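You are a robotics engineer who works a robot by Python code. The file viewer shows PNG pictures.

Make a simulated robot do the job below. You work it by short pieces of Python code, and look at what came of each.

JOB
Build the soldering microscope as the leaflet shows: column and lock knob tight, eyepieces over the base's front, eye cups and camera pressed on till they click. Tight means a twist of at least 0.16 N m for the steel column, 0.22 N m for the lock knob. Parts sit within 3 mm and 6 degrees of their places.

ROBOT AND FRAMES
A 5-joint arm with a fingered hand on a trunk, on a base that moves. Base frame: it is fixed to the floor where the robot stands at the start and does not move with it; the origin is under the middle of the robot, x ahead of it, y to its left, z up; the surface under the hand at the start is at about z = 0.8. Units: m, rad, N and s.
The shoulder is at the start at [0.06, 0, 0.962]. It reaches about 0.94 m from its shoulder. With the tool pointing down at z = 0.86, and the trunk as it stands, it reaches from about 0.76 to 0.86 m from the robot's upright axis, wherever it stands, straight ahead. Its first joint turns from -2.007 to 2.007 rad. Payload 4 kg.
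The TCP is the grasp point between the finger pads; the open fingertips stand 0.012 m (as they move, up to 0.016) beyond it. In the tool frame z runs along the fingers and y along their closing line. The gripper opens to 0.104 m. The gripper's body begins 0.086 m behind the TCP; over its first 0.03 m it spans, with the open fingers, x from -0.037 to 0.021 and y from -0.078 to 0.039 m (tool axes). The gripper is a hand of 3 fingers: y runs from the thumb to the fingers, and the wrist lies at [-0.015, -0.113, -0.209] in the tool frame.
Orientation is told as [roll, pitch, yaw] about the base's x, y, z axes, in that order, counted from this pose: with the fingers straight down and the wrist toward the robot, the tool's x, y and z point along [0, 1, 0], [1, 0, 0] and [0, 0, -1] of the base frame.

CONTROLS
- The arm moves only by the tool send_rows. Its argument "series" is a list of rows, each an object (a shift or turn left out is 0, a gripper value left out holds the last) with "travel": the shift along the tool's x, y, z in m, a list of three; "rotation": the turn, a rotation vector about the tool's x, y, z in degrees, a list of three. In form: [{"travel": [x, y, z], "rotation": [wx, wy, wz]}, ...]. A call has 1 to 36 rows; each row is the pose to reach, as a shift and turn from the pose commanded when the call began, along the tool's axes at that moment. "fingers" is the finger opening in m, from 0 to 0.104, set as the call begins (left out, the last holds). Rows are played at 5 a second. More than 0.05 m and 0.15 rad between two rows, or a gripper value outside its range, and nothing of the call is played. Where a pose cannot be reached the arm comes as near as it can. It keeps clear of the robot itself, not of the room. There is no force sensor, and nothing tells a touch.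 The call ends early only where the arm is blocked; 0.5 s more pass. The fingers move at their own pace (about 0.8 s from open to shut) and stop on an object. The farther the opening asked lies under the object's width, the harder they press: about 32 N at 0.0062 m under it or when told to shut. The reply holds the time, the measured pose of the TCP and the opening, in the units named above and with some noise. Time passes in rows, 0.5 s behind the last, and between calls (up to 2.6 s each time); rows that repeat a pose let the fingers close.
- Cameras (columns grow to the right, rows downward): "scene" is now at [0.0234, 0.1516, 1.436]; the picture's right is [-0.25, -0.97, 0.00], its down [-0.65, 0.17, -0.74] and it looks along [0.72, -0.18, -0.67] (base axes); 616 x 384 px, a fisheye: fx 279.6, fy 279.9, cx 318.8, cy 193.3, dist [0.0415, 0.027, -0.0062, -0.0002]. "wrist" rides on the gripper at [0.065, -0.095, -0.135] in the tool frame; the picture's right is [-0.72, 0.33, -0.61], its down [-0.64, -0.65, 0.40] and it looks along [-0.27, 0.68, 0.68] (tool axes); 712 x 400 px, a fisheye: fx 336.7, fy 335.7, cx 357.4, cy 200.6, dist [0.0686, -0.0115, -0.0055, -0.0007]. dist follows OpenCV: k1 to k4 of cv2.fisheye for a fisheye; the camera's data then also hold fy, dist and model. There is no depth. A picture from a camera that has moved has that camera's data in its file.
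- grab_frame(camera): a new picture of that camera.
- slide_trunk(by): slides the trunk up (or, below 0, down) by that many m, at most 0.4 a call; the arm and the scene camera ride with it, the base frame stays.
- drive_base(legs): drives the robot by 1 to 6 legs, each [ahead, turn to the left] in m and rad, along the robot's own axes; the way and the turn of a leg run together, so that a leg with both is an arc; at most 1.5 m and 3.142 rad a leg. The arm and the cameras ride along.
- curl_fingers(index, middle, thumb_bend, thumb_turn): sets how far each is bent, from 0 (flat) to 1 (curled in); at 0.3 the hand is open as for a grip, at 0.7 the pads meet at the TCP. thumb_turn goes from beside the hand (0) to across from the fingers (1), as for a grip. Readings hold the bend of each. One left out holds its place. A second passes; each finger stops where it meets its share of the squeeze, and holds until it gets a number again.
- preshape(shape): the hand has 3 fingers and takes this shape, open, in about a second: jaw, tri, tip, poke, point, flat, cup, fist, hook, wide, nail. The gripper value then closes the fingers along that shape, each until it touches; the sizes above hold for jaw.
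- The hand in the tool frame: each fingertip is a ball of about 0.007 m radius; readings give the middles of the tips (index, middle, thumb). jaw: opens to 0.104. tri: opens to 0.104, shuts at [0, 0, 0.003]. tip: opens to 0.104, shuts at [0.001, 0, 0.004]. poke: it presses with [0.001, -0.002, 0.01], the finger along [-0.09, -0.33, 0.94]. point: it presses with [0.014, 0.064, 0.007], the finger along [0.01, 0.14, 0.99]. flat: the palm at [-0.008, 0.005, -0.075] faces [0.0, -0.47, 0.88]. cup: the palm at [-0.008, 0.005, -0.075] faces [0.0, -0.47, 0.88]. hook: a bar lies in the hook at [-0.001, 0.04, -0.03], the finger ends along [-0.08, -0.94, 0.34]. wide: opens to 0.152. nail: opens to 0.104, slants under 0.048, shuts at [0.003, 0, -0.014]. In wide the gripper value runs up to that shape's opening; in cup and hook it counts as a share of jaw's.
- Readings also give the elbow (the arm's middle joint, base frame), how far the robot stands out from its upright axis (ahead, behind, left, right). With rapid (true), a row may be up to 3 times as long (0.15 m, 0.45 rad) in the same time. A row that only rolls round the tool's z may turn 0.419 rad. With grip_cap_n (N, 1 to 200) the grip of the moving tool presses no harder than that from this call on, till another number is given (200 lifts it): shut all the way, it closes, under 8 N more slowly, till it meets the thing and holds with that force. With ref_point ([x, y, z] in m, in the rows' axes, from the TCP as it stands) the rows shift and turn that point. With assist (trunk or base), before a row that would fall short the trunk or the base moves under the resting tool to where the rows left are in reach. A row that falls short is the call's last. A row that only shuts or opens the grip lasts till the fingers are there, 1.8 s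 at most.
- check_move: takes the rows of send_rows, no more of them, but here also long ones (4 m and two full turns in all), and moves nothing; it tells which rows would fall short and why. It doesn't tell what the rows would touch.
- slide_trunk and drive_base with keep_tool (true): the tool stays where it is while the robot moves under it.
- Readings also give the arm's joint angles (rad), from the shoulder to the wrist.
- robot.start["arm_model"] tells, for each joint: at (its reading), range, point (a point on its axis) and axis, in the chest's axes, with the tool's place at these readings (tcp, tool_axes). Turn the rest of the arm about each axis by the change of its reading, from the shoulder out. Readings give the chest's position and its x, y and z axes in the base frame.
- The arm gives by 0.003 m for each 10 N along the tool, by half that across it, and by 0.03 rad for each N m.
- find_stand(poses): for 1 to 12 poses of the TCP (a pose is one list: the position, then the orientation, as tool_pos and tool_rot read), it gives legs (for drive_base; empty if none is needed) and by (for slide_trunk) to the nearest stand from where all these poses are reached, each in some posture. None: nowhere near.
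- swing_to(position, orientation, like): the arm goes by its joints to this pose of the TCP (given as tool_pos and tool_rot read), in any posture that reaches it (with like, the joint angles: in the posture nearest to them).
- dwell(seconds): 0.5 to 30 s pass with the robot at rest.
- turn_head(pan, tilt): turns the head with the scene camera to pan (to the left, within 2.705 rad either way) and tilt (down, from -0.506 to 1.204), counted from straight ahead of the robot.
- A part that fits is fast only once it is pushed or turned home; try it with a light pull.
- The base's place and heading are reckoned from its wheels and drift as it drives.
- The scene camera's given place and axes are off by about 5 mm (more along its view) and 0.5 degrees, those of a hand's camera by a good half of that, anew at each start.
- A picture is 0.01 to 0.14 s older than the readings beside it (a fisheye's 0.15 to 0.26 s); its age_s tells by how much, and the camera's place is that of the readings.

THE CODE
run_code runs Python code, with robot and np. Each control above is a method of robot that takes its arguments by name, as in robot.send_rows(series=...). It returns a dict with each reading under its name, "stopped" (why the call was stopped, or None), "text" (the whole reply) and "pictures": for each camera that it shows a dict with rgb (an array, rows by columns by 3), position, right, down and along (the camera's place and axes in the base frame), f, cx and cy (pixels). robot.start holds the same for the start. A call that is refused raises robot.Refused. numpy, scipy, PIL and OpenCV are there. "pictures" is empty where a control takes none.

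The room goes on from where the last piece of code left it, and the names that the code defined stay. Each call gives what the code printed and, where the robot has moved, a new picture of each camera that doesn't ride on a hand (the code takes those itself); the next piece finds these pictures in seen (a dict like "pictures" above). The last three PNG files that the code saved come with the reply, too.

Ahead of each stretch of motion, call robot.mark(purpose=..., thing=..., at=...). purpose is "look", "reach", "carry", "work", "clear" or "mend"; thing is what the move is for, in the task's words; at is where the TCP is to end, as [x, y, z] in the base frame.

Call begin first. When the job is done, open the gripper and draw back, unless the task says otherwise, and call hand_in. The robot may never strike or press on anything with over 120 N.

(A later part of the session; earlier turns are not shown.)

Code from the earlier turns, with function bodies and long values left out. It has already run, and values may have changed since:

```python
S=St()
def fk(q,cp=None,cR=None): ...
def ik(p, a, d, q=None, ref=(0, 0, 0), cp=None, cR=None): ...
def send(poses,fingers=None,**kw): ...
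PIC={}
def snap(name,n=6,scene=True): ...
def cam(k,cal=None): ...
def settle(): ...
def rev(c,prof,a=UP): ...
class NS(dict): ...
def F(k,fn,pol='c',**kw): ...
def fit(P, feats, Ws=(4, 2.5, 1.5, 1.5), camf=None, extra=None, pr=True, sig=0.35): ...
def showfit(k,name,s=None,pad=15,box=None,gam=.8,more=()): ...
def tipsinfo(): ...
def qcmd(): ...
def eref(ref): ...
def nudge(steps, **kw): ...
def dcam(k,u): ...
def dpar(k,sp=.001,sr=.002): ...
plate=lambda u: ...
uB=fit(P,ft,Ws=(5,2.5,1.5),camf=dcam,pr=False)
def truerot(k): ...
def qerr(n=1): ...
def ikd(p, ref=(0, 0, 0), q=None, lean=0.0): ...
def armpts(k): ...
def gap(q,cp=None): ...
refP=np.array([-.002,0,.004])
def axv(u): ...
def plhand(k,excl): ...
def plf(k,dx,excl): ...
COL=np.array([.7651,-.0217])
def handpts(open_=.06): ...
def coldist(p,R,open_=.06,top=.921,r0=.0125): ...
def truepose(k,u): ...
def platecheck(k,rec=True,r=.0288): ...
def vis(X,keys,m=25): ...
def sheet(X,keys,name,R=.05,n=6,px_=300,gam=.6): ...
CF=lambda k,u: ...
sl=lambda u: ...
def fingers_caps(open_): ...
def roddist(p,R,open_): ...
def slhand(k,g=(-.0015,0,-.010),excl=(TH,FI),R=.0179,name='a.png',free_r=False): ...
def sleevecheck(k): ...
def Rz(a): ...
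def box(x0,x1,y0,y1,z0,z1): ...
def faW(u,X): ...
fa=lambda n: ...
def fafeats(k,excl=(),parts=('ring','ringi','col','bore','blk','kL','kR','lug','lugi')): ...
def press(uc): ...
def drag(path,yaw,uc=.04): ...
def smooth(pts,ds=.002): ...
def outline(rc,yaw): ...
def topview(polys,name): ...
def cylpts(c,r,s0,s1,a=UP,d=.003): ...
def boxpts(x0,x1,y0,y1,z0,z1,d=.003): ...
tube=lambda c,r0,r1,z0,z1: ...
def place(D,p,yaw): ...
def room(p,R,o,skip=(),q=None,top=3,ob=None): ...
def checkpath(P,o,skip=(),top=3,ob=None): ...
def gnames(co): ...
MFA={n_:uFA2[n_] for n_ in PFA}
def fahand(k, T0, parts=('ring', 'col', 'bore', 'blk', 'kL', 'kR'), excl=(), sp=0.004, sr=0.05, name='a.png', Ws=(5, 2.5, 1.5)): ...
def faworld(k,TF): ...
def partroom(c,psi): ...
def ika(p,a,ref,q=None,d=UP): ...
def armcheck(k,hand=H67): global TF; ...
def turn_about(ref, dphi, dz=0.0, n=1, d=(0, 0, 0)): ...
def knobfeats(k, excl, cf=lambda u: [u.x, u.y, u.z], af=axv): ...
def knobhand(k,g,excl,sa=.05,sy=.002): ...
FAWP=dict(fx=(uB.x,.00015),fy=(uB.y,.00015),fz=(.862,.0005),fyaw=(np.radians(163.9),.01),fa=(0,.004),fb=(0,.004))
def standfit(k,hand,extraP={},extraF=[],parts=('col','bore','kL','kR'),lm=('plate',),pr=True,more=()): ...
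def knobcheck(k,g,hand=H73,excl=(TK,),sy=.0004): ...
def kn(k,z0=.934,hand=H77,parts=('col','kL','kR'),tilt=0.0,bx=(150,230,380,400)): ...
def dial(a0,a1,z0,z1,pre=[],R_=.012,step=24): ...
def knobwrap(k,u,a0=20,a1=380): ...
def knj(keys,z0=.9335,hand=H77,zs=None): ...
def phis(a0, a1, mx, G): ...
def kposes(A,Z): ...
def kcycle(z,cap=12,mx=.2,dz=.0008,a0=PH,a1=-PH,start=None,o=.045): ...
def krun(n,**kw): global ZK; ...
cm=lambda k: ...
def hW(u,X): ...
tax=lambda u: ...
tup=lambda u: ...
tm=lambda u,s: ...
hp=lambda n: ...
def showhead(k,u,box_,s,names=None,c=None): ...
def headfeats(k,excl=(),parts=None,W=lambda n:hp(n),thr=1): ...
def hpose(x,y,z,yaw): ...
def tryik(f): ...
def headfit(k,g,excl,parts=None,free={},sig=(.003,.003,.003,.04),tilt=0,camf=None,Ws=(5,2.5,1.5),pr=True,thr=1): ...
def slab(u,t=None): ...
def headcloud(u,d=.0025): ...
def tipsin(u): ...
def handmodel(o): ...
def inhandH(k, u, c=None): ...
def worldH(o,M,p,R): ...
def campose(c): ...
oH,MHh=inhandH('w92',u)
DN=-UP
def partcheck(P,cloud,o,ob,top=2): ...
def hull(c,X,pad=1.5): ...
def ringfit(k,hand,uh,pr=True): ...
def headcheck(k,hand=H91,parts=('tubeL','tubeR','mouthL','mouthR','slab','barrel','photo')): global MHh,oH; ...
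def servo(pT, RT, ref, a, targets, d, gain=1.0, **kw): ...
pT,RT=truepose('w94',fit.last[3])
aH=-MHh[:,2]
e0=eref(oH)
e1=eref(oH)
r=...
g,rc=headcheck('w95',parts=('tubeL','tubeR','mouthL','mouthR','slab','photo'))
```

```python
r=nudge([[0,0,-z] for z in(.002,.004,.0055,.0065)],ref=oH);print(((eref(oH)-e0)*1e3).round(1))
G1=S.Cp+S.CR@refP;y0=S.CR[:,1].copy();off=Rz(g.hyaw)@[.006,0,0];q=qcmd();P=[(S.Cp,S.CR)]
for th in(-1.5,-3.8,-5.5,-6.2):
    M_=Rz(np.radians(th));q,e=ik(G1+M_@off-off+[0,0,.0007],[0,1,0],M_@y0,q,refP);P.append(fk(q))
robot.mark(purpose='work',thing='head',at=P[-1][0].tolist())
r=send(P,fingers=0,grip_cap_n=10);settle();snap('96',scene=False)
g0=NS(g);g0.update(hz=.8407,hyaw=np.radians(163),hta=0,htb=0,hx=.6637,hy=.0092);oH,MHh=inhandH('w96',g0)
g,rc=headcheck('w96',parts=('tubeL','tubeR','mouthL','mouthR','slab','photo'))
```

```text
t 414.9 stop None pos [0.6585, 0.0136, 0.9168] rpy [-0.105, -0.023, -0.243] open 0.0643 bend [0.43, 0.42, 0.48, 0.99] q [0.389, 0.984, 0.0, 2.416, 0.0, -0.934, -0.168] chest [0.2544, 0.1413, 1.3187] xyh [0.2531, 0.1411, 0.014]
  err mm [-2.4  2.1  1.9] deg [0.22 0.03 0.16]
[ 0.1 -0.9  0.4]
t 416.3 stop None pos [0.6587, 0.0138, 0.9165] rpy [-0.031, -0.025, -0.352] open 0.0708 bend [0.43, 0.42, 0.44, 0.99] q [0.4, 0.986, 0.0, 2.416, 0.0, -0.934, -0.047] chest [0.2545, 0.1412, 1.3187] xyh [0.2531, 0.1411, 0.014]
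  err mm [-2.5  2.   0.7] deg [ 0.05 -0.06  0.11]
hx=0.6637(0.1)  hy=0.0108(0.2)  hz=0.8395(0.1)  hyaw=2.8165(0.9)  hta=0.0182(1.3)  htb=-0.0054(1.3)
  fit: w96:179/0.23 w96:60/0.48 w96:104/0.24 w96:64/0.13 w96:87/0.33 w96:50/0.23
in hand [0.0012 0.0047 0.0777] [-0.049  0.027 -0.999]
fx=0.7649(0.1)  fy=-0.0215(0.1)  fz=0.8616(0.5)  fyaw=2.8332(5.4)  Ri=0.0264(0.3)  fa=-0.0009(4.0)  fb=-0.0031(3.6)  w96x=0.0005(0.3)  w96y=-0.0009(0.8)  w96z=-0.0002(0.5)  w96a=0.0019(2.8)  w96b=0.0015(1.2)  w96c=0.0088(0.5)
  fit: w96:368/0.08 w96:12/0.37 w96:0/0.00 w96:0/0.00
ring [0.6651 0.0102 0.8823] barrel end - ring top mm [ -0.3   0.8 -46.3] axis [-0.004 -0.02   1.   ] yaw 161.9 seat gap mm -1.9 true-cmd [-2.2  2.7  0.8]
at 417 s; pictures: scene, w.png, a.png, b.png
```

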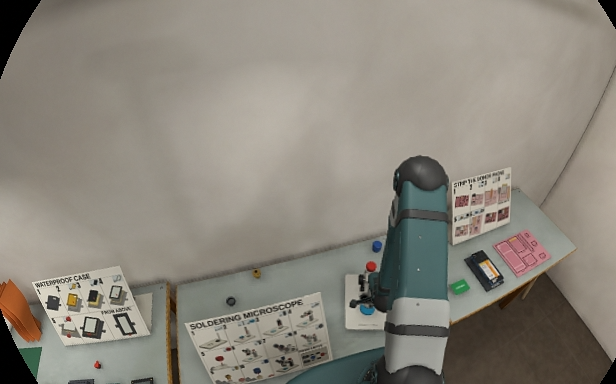

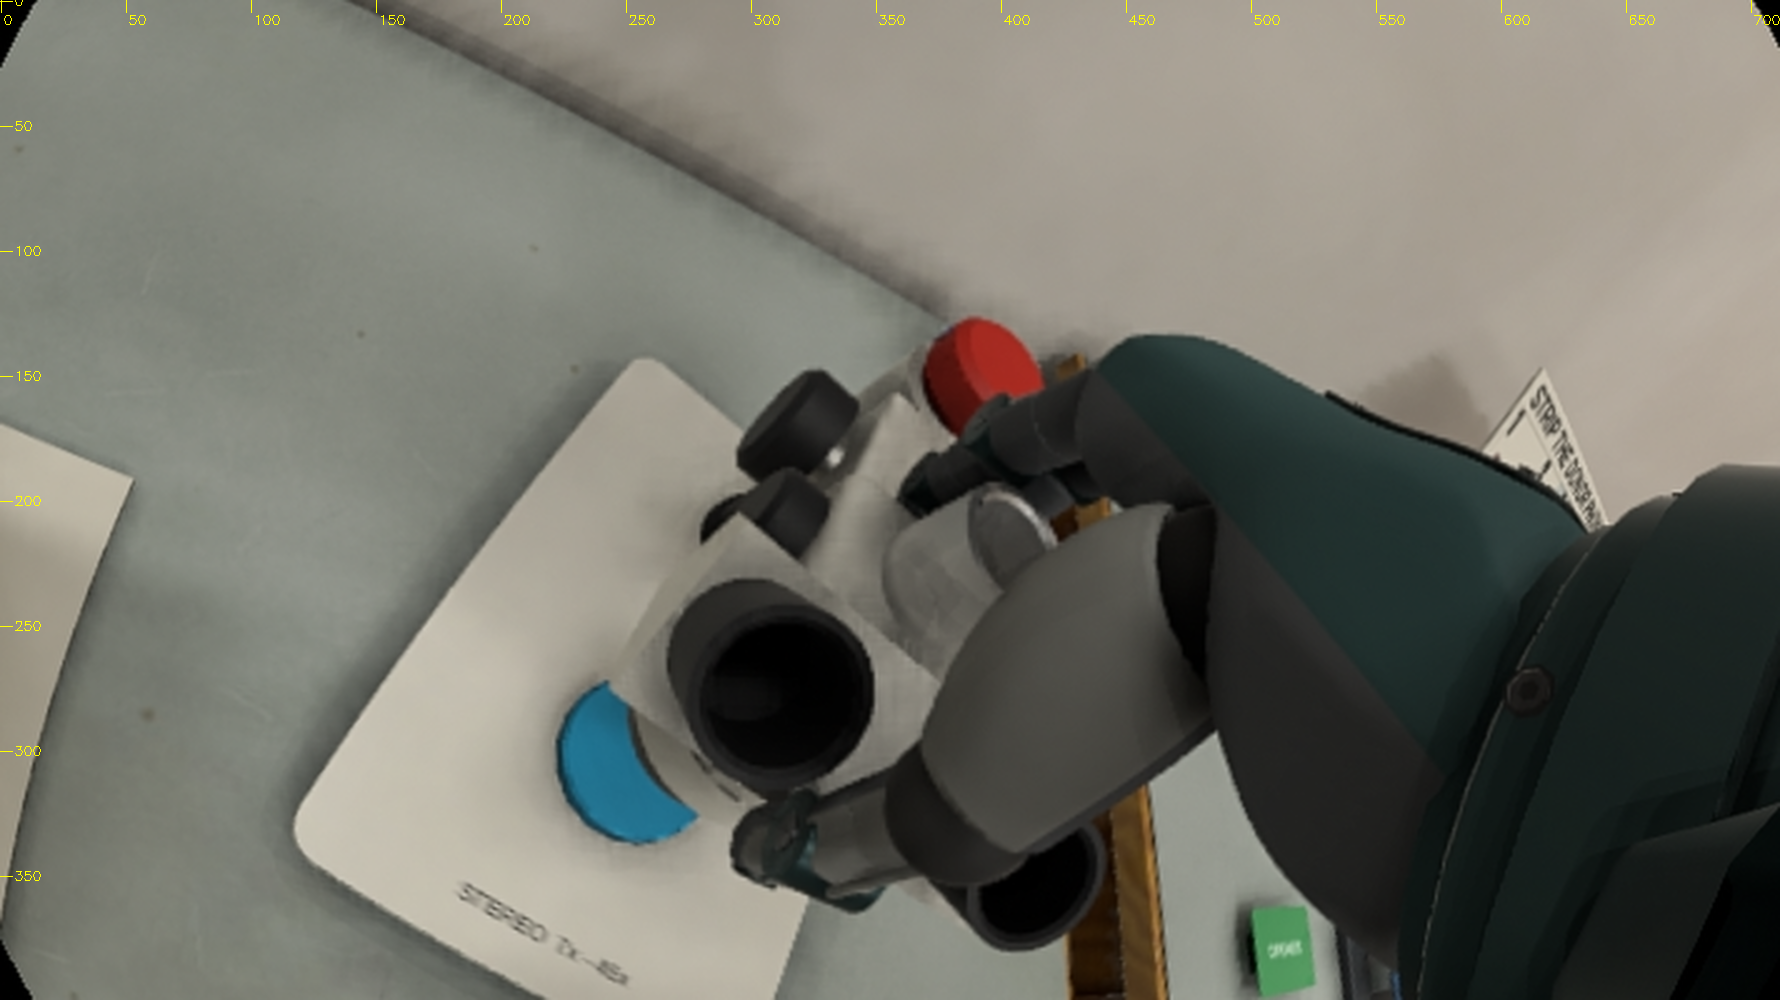

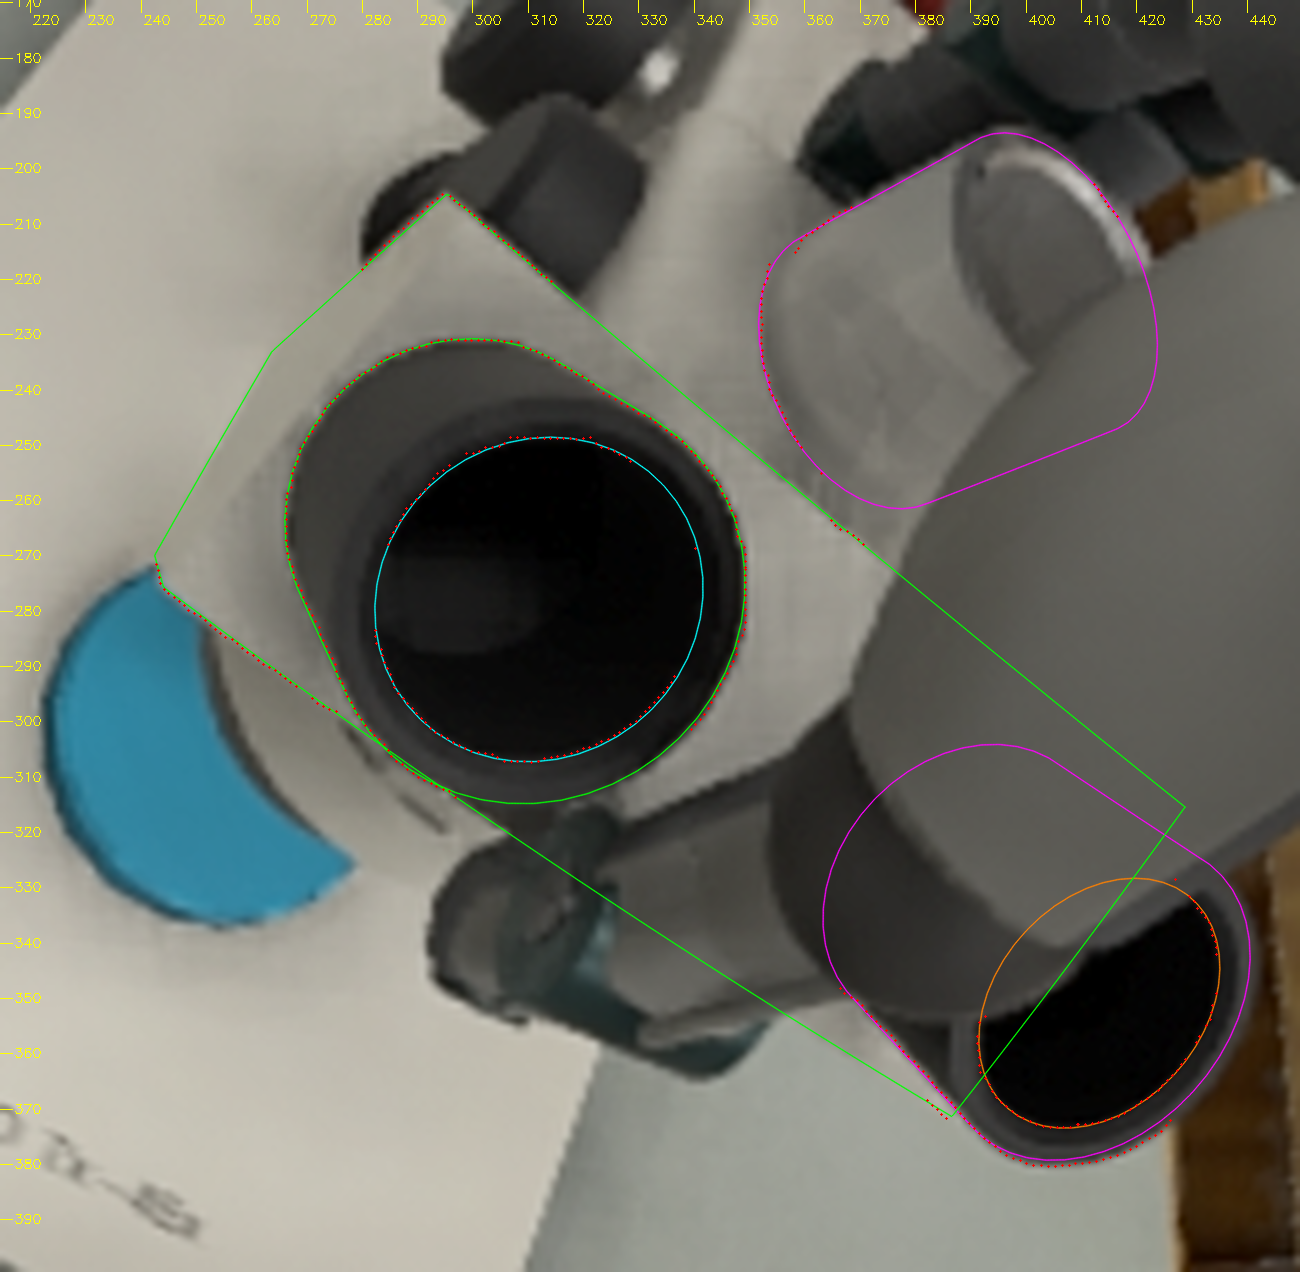

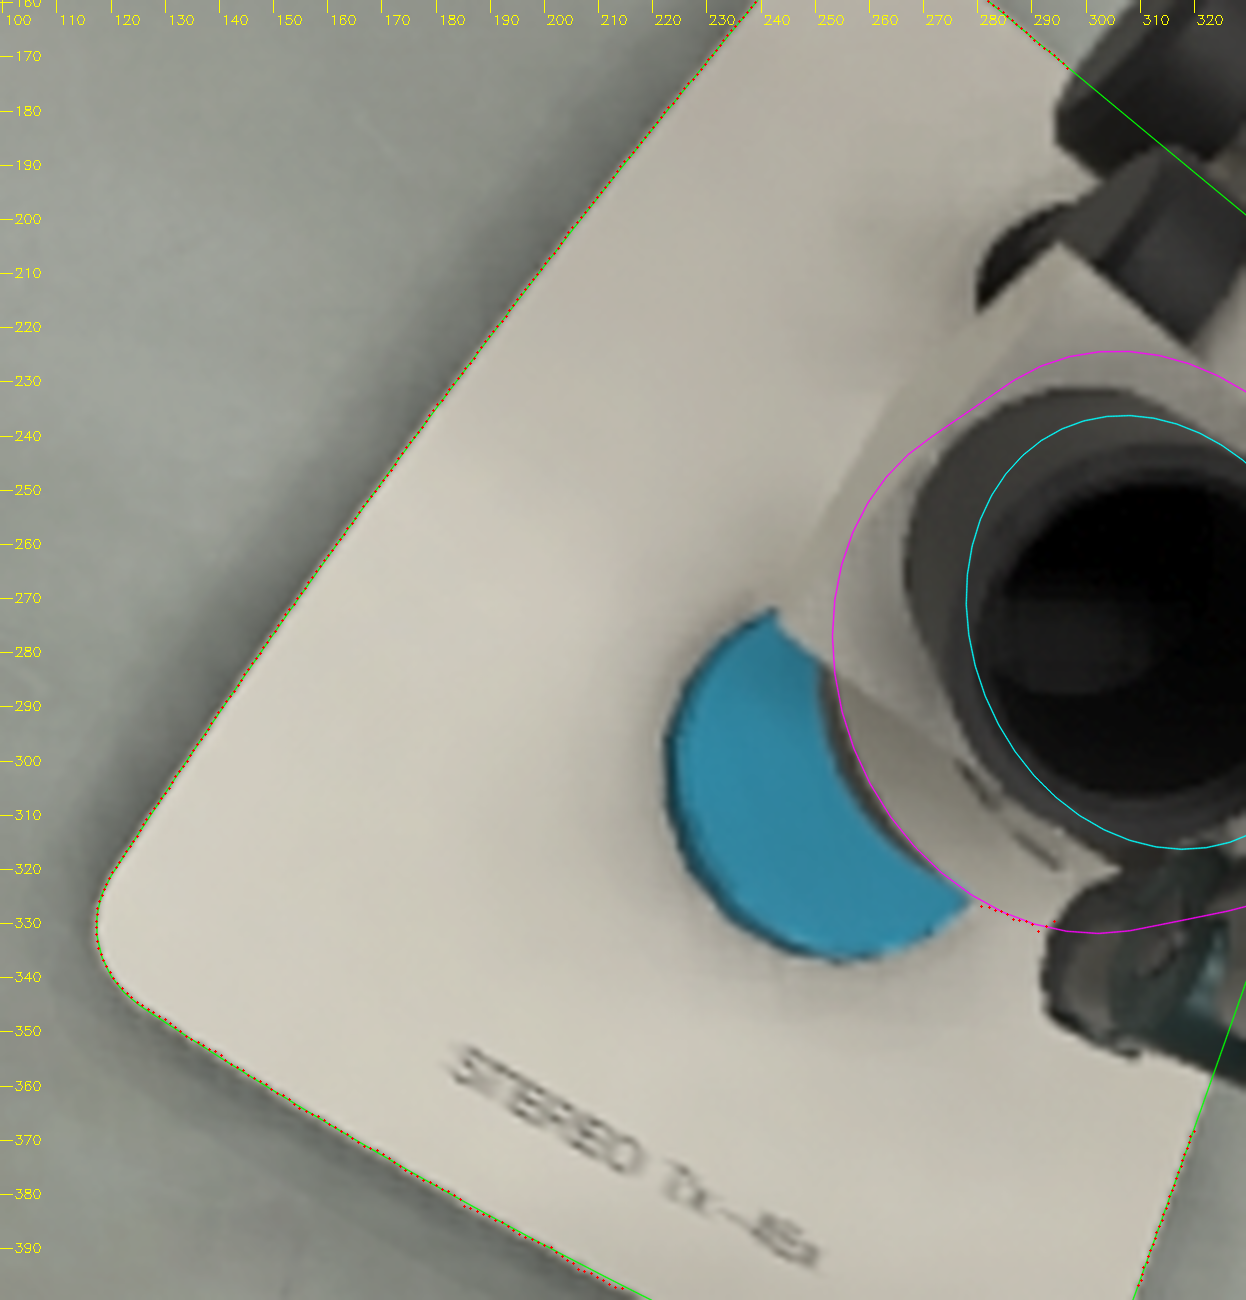

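```python
G1=S.Cp+S.CR@refP;y0=S.CR[:,1].copy();off=Rz(g.hyaw)@[.006,0,0];q=qcmd();P=[]
for th in(1.4,2.8):
    M_=Rz(np.radians(th));q,e=ik(G1+M_@off-off+[0,0,-.0004],[0,1,0],M_@y0,q,refP);P.append(fk(q))
robot.mark(purpose='work',thing='head',at=P[-1][0].tolist())
r=send(P);settle();snap('97',scene=False)
g0=NS(g);g0.update(hz=.8395,hyaw=np.radians(164),hta=0,htb=0,hx=.6637,hy=.0098);oH,MHh=inhandH('w97',g0)
g,rc=headcheck('w97',parts=('tubeL','tubeR','mouthL','mouthR','slab','photo'))
```

```text
t 417.5 stop None pos [0.6584, 0.0134, 0.9166] rpy [-0.057, -0.027, -0.313] open 0.0715 bend [0.42, 0.42, 0.43, 0.98] q [0.396, 0.986, 0.0, 2.417, 0.0, -0.937, -0.093] chest [0.2544, 0.1413, 1.3187] xyh [0.2531, 0.1411, 0.014]
  err mm [-2.7  1.8  1.3] deg [ 0.47 -0.31 -0.44]
hx=0.6649(0.1)  hy=0.0100(0.2)  hz=0.8384(0.1)  hyaw=2.8437(0.9)  hta=0.0132(1.2)  htb=-0.0030(1.3)
  fit: w97:179/0.31 w97:63/0.44 w97:104/0.18 w97:54/0.17 w97:88/0.31 w97:49/0.21
in hand [0.0033 0.0045 0.0777] [-0.072  0.028 -0.997]
fx=0.7649(0.1)  fy=-0.0216(0.1)  fz=0.8617(0.5)  fyaw=2.8348(5.3)  Ri=0.0264(0.3)  fa=-0.0007(4.0)  fb=-0.0028(3.6)  w97x=-0.0010(0.3)  w97y=-0.0001(0.8)  w97z=0.0008(0.5)  w97a=0.0010(2.8)  w97b=0.0012(1.2)  w97c=0.0095(0.6)
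  fit: w97:374/0.09 w97:11/0.16 w97:0/0.00 w97:0/0.00
ring [0.6651 0.0101 0.8824] barrel end - ring top mm [ -0.4   0.9 -46.5] axis [-0.002 -0.014  1.   ] yaw 163.5 seat gap mm -2.0 true-cmd [-1.9  2.9  1.2]
at 418 s; pictures: scene, w.png, a.png, b.png
```

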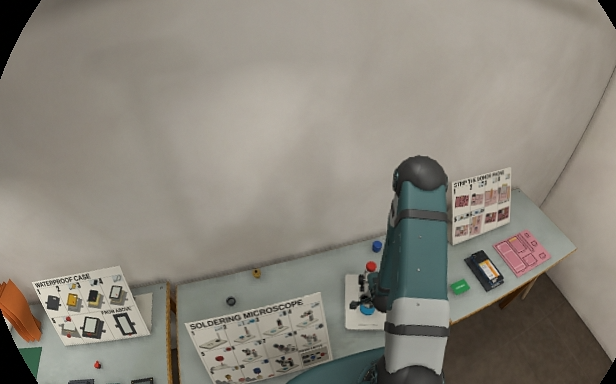

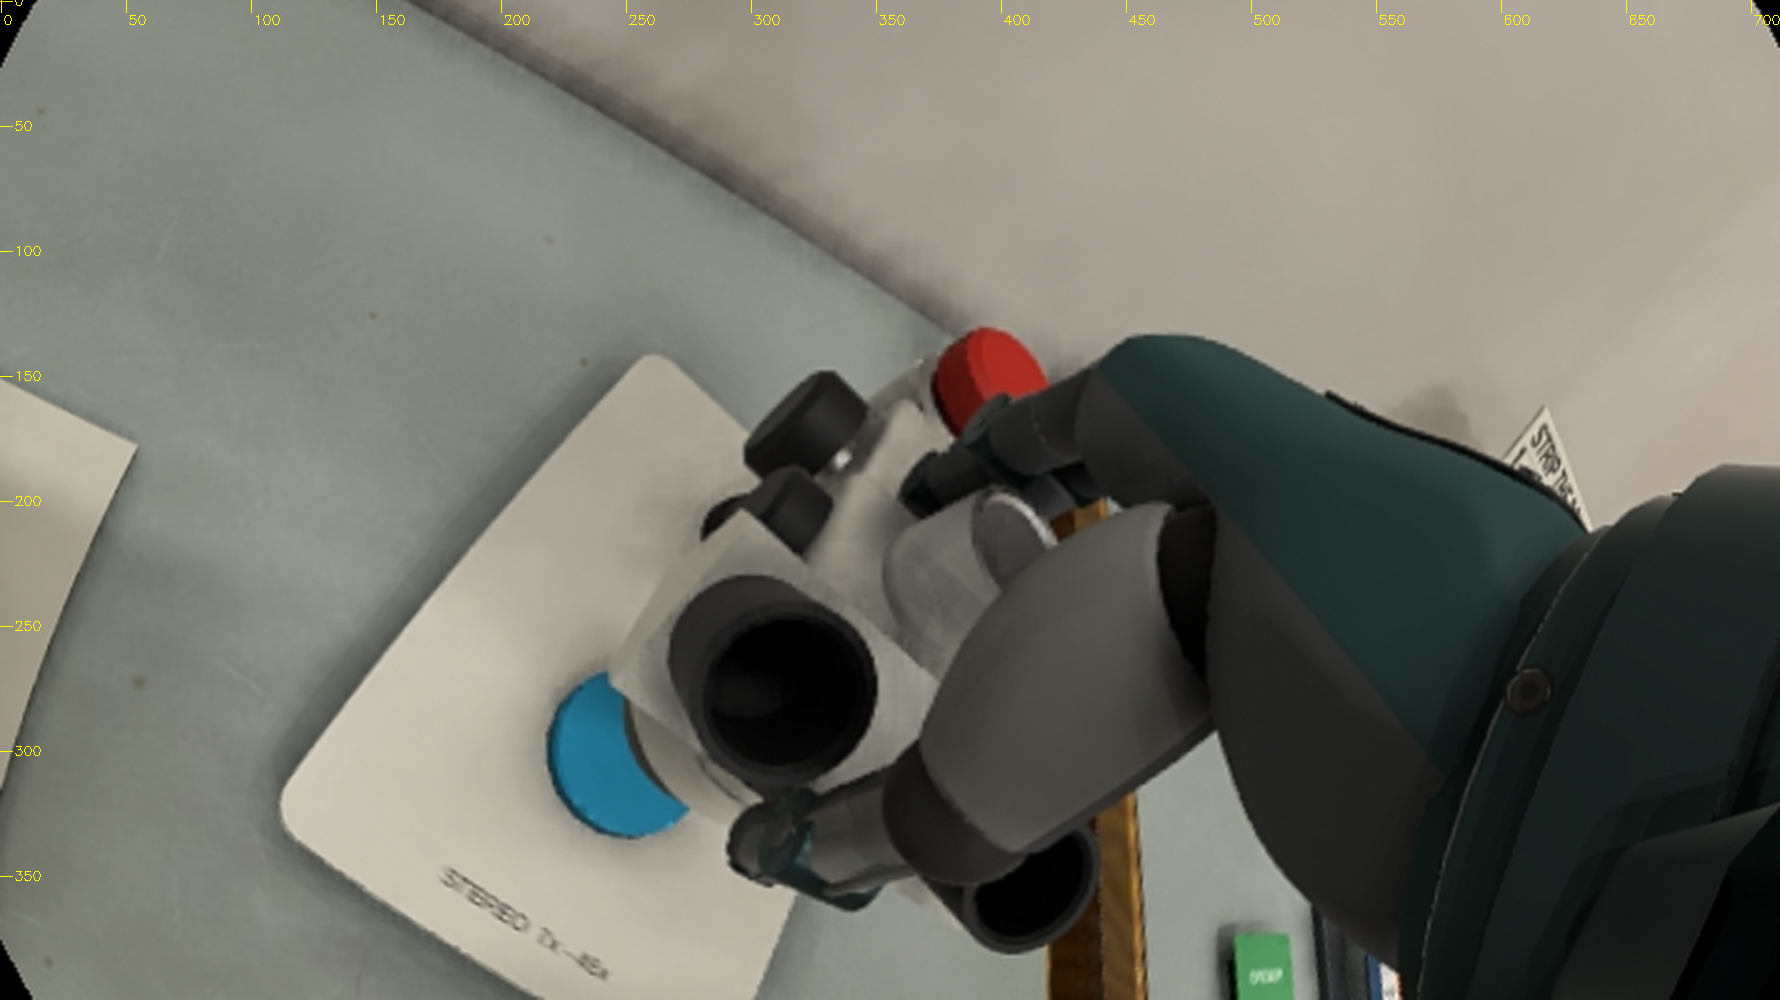

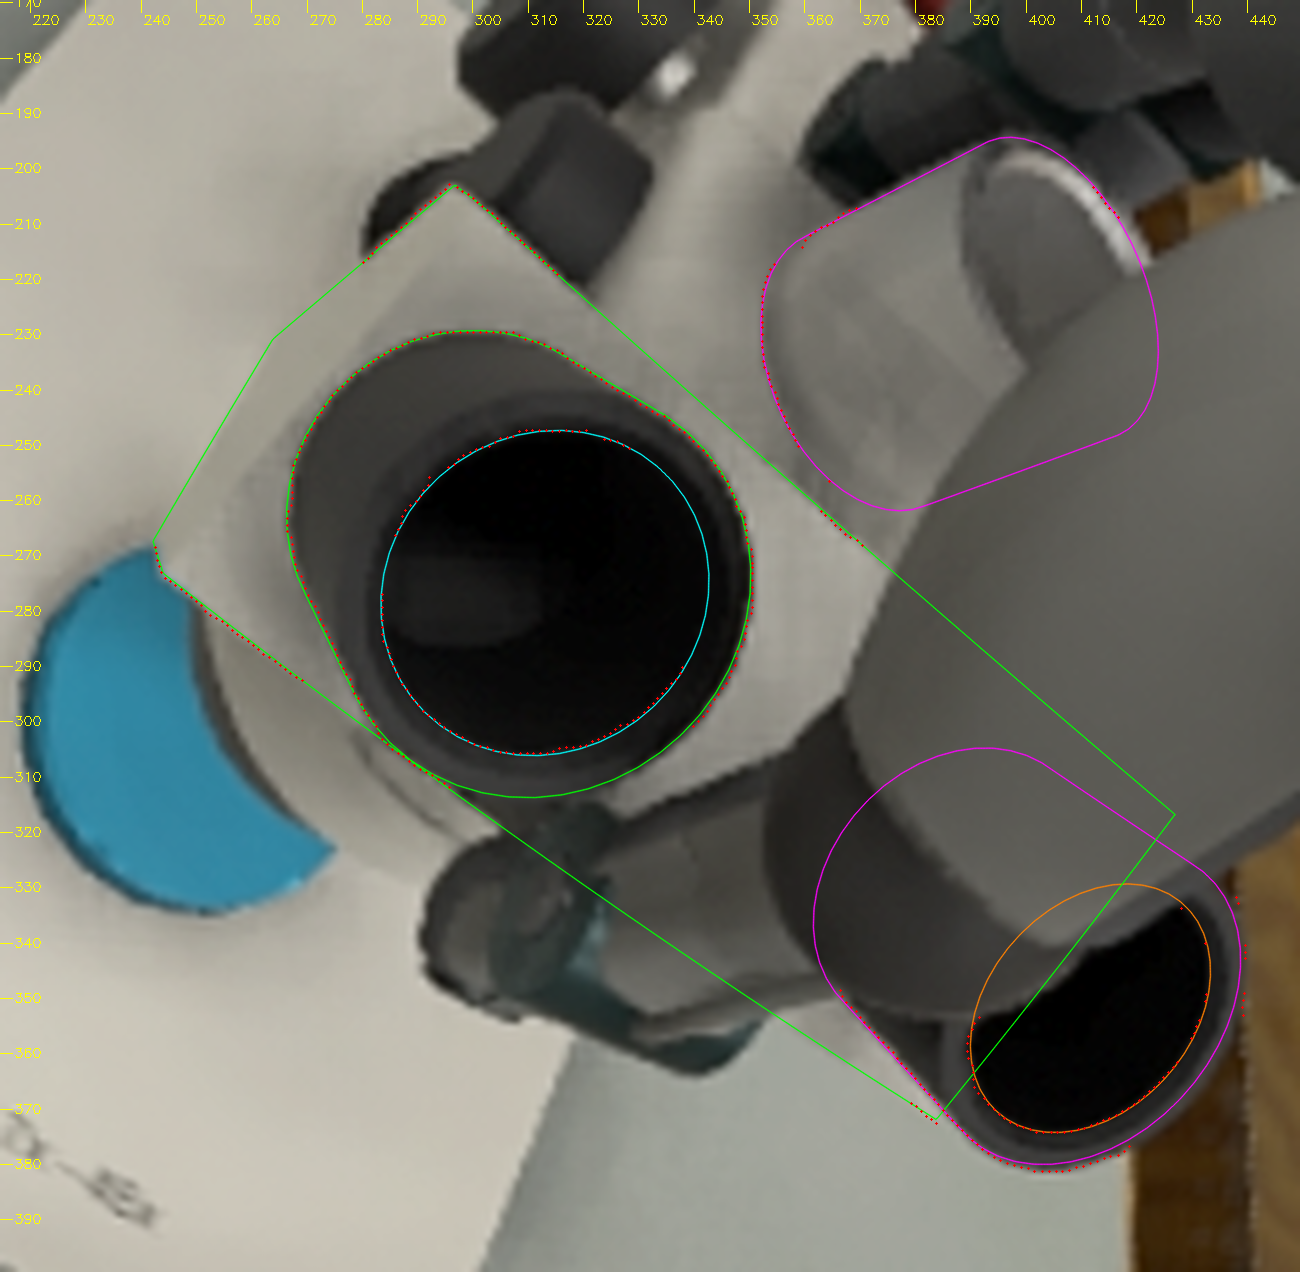

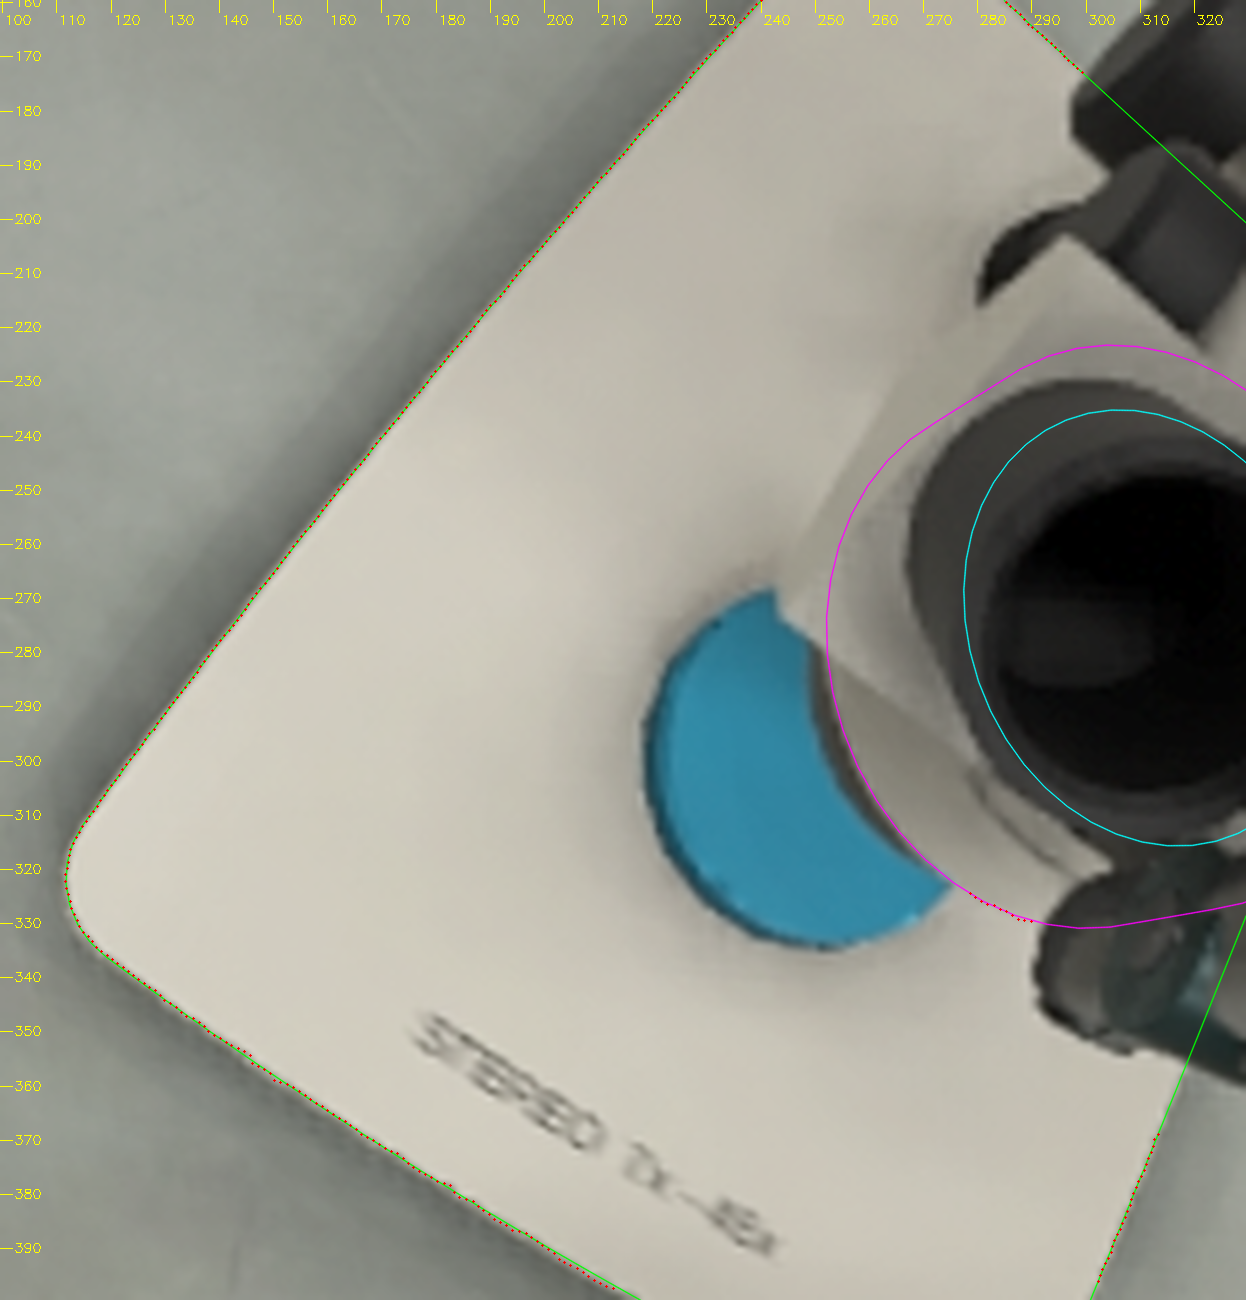

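```python
robot.mark(purpose='clear',thing='head',at=(S.Cp+[0,0,.075]).tolist())
r=nudge([[0,0,0],[0,0,.002],[0,0,.015],[0,0,.038],[0,0,.062],[0,0,.075]],fingers=.083);settle();snap('98')
```

```text
t 420.3 stop None pos [0.6575, 0.0148, 0.9912] rpy [-0.057, -0.024, -0.311] open 0.0848 bend [0.38, 0.38, 0.37, 0.98] q [0.396, 0.703, 0.0, 2.543, 0.0, -0.777, -0.093] chest [0.2538, 0.1415, 1.3187] xyh [0.2531, 0.1411, 0.014]
  err mm [-3.6  3.2  0.9] deg [ 0.52 -0.14 -0.33]
at 421 s; pictures: scene, w.png
```

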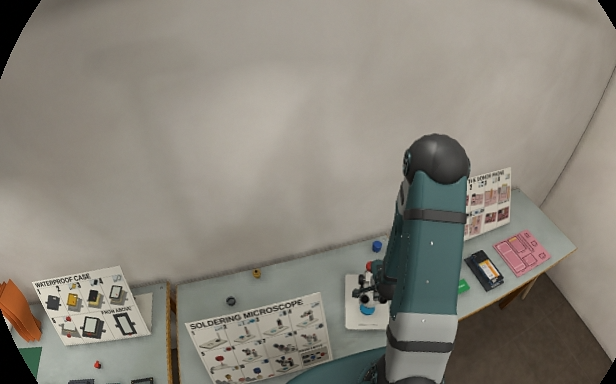

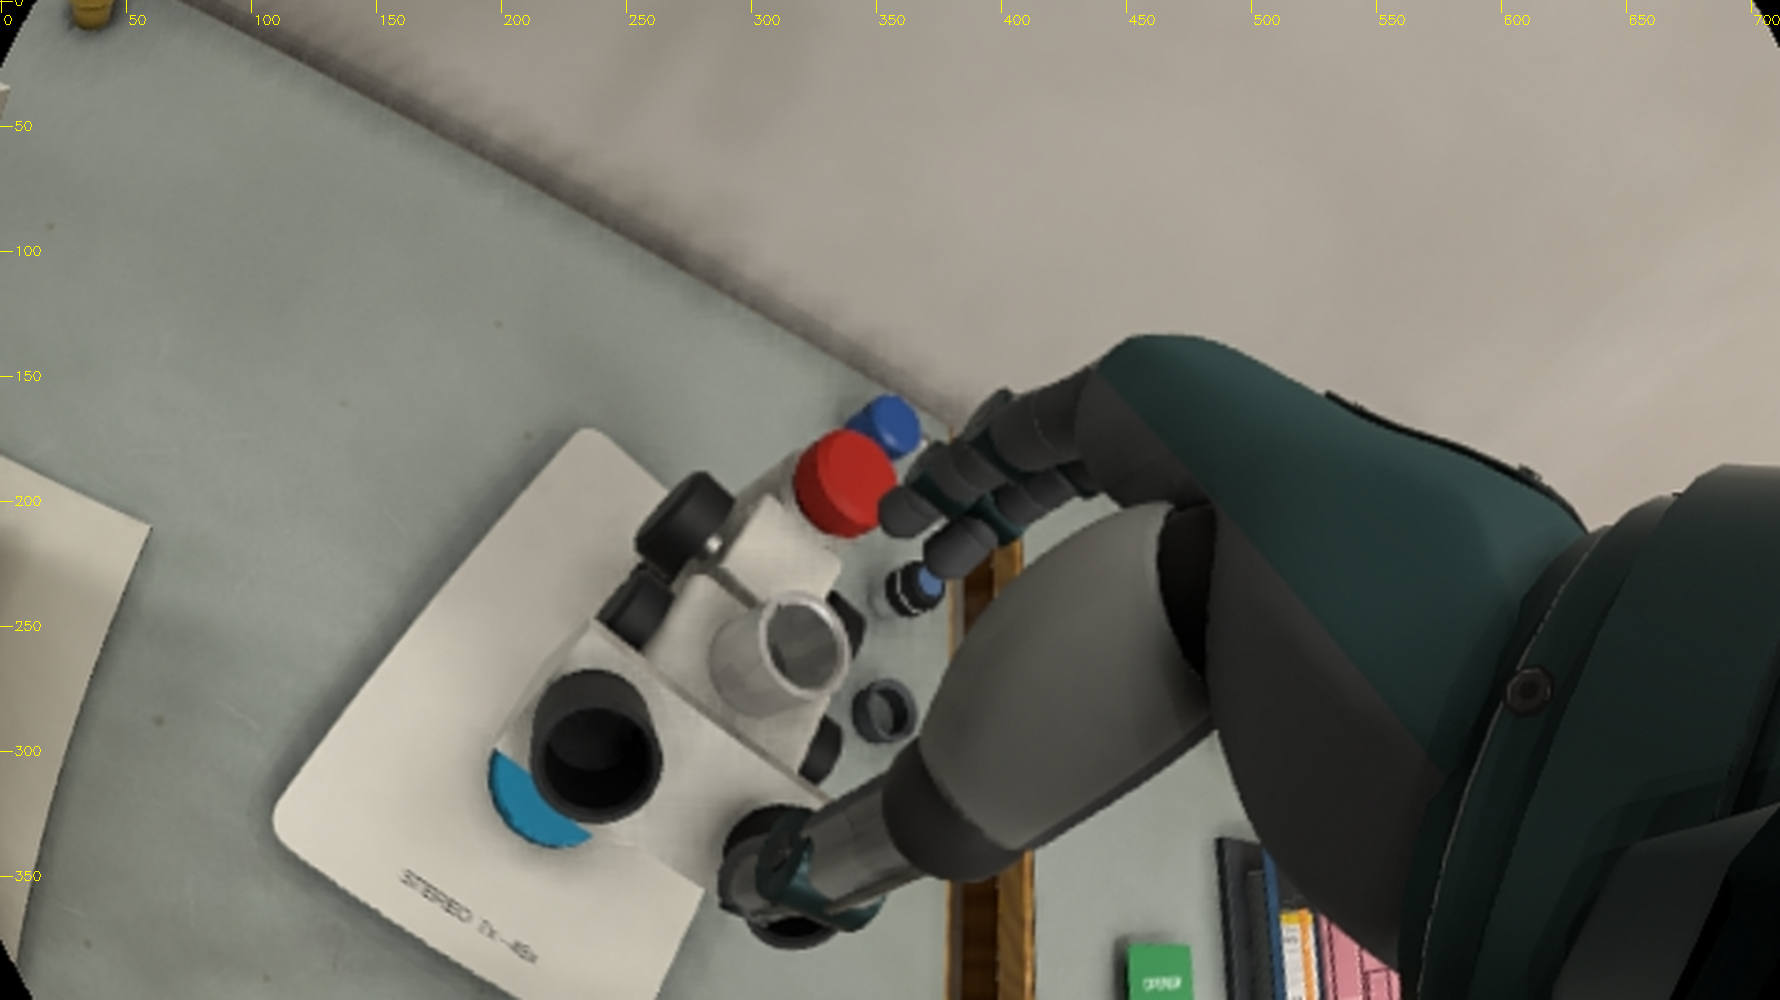

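```python
H98=[(285,350),(295,335),(305,325),(325,320),(350,305),(365,290),(378,250),(415,215),(712,170),(712,400),(560,400),(482,292),(425,330),(400,345),(368,352),(352,368),(335,375),(300,372),(286,365)]
def basecam(k,hand,uh,pr=True):
    c=cam(k);occ=[hull(c,hp(n)(uh),3) for n in('slab','body','barrel','flange','tubeL','tubeR','knobL','knobR','photo')]+[hull(c,rev([COL[0],COL[1],.78],[(0,.024),(.15,.024)]),3)]
    P={n_:(v_,0) for n_,v_ in uB.items() if n_[0]!='w' and not n_.startswith('top')};P.update({n_:(v_,0) for n_,v_ in MFA.items()});P.update({n_:(v_[0],0) for n_,v_ in FAWP.items()});P.update(dpar(k,.002,.004))
    return fit(P,[F(k,plate,'b',excl=hand+occ,thr=6,occ=[fa('colB'),fa('blkB'),fa('kL'),fa('kR')])],Ws=(4,2,1.5),camf=dcam,pr=pr)
gH=hpose(.6648,.0103,.8388,np.radians(163.5));ub=basecam('w98',[H98],gH)
uh=headfit('w98',gH,[H98],parts=('tubeL','tubeR','mouthL','slab','photo','photoi','knobL'),tilt=.02,sig=(.001,.001,.003,.03),camf=lambda k,v:dcam(k,ub));showfit('w98','a.png',box=(180,200,370,390));print(np.degrees(uh.hyaw))
E1=np.array([.829,-.168,.785]);E2=np.array([.7228,.476,.785]);wk=[k for k in PIC if k[0]=='w']
s1=sorted(vis(E1,wk,15),key=lambda x:x[2])[:10];s2=sorted(vis(E2,wk,15),key=lambda x:x[2])[:10];print(s1,s2)
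sheet(E1,[x[0] for x in s1],'b.png',R=.04,n=5,px_=370);sheet(E2,[x[0] for x in s2],'c.png',R=.04,n=5,px_=370)
```

```text
w98x=0.0012(0.6)  w98y=0.0007(1.0)  w98z=0.0003(0.6)  w98a=-0.0006(3.0)  w98b=0.0009(1.6)  w98c=0.0087(0.7)
  fit: w98:335/0.07
hx=0.6645(0.3)  hy=0.0102(0.2)  hz=0.8381(0.2)  hyaw=2.8628(1.1)  hta=-0.0004(1.8)  htb=0.0030(2.7)
  fit: w98:147/0.15 w98:60/0.21 w98:63/0.42 w98:42/0.23 w98:120/0.43 w98:75/0.29 w98:20/0.09
164.0279245385058
[('w16', array([113, 291]), np.float64(0.295)), ('w15', array([114, 290]), np.float64(0.299)), ('w54', array([241,  50]), np.float64(0.301)), ('w55', array([241,  53]), np.float64(0.302)), ('w24', array([137, 188]), np.float64(0.308)), ('w28', array([141, 183]), np.float64(0.308)), ('w14', array([114, 290]), np.float64(0.309)), ('w19', array([136, 194]), np.float64(0.309)), ('w20', array([136, 195]), np.float64(0.31)), ('w23', array([137, 190]), np.float64(0.31))] [('w47', array([103, 209]), np.float64(0.14)), ('w48', array([103, 208]), np.float64(0.14)), ('w49', array([105, 247]), np.float64(0.184)), ('w46', array([115, 255]), np.float64(0.195)), ('w9', array([245, 204]), np.float64(0.264)), ('w10', array([244, 206]), np.float64(0.265)), ('w11', array([250, 193]), np.float64(0.322)), ('w8', array([251, 195]), np.float64(0.347)), ('w6', array([234, 224]), np.float64(0.452)), ('w7', array([234, 224]), np.float64(0.452))]
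at 421 s; pictures: a.png, b.png, c.png
```

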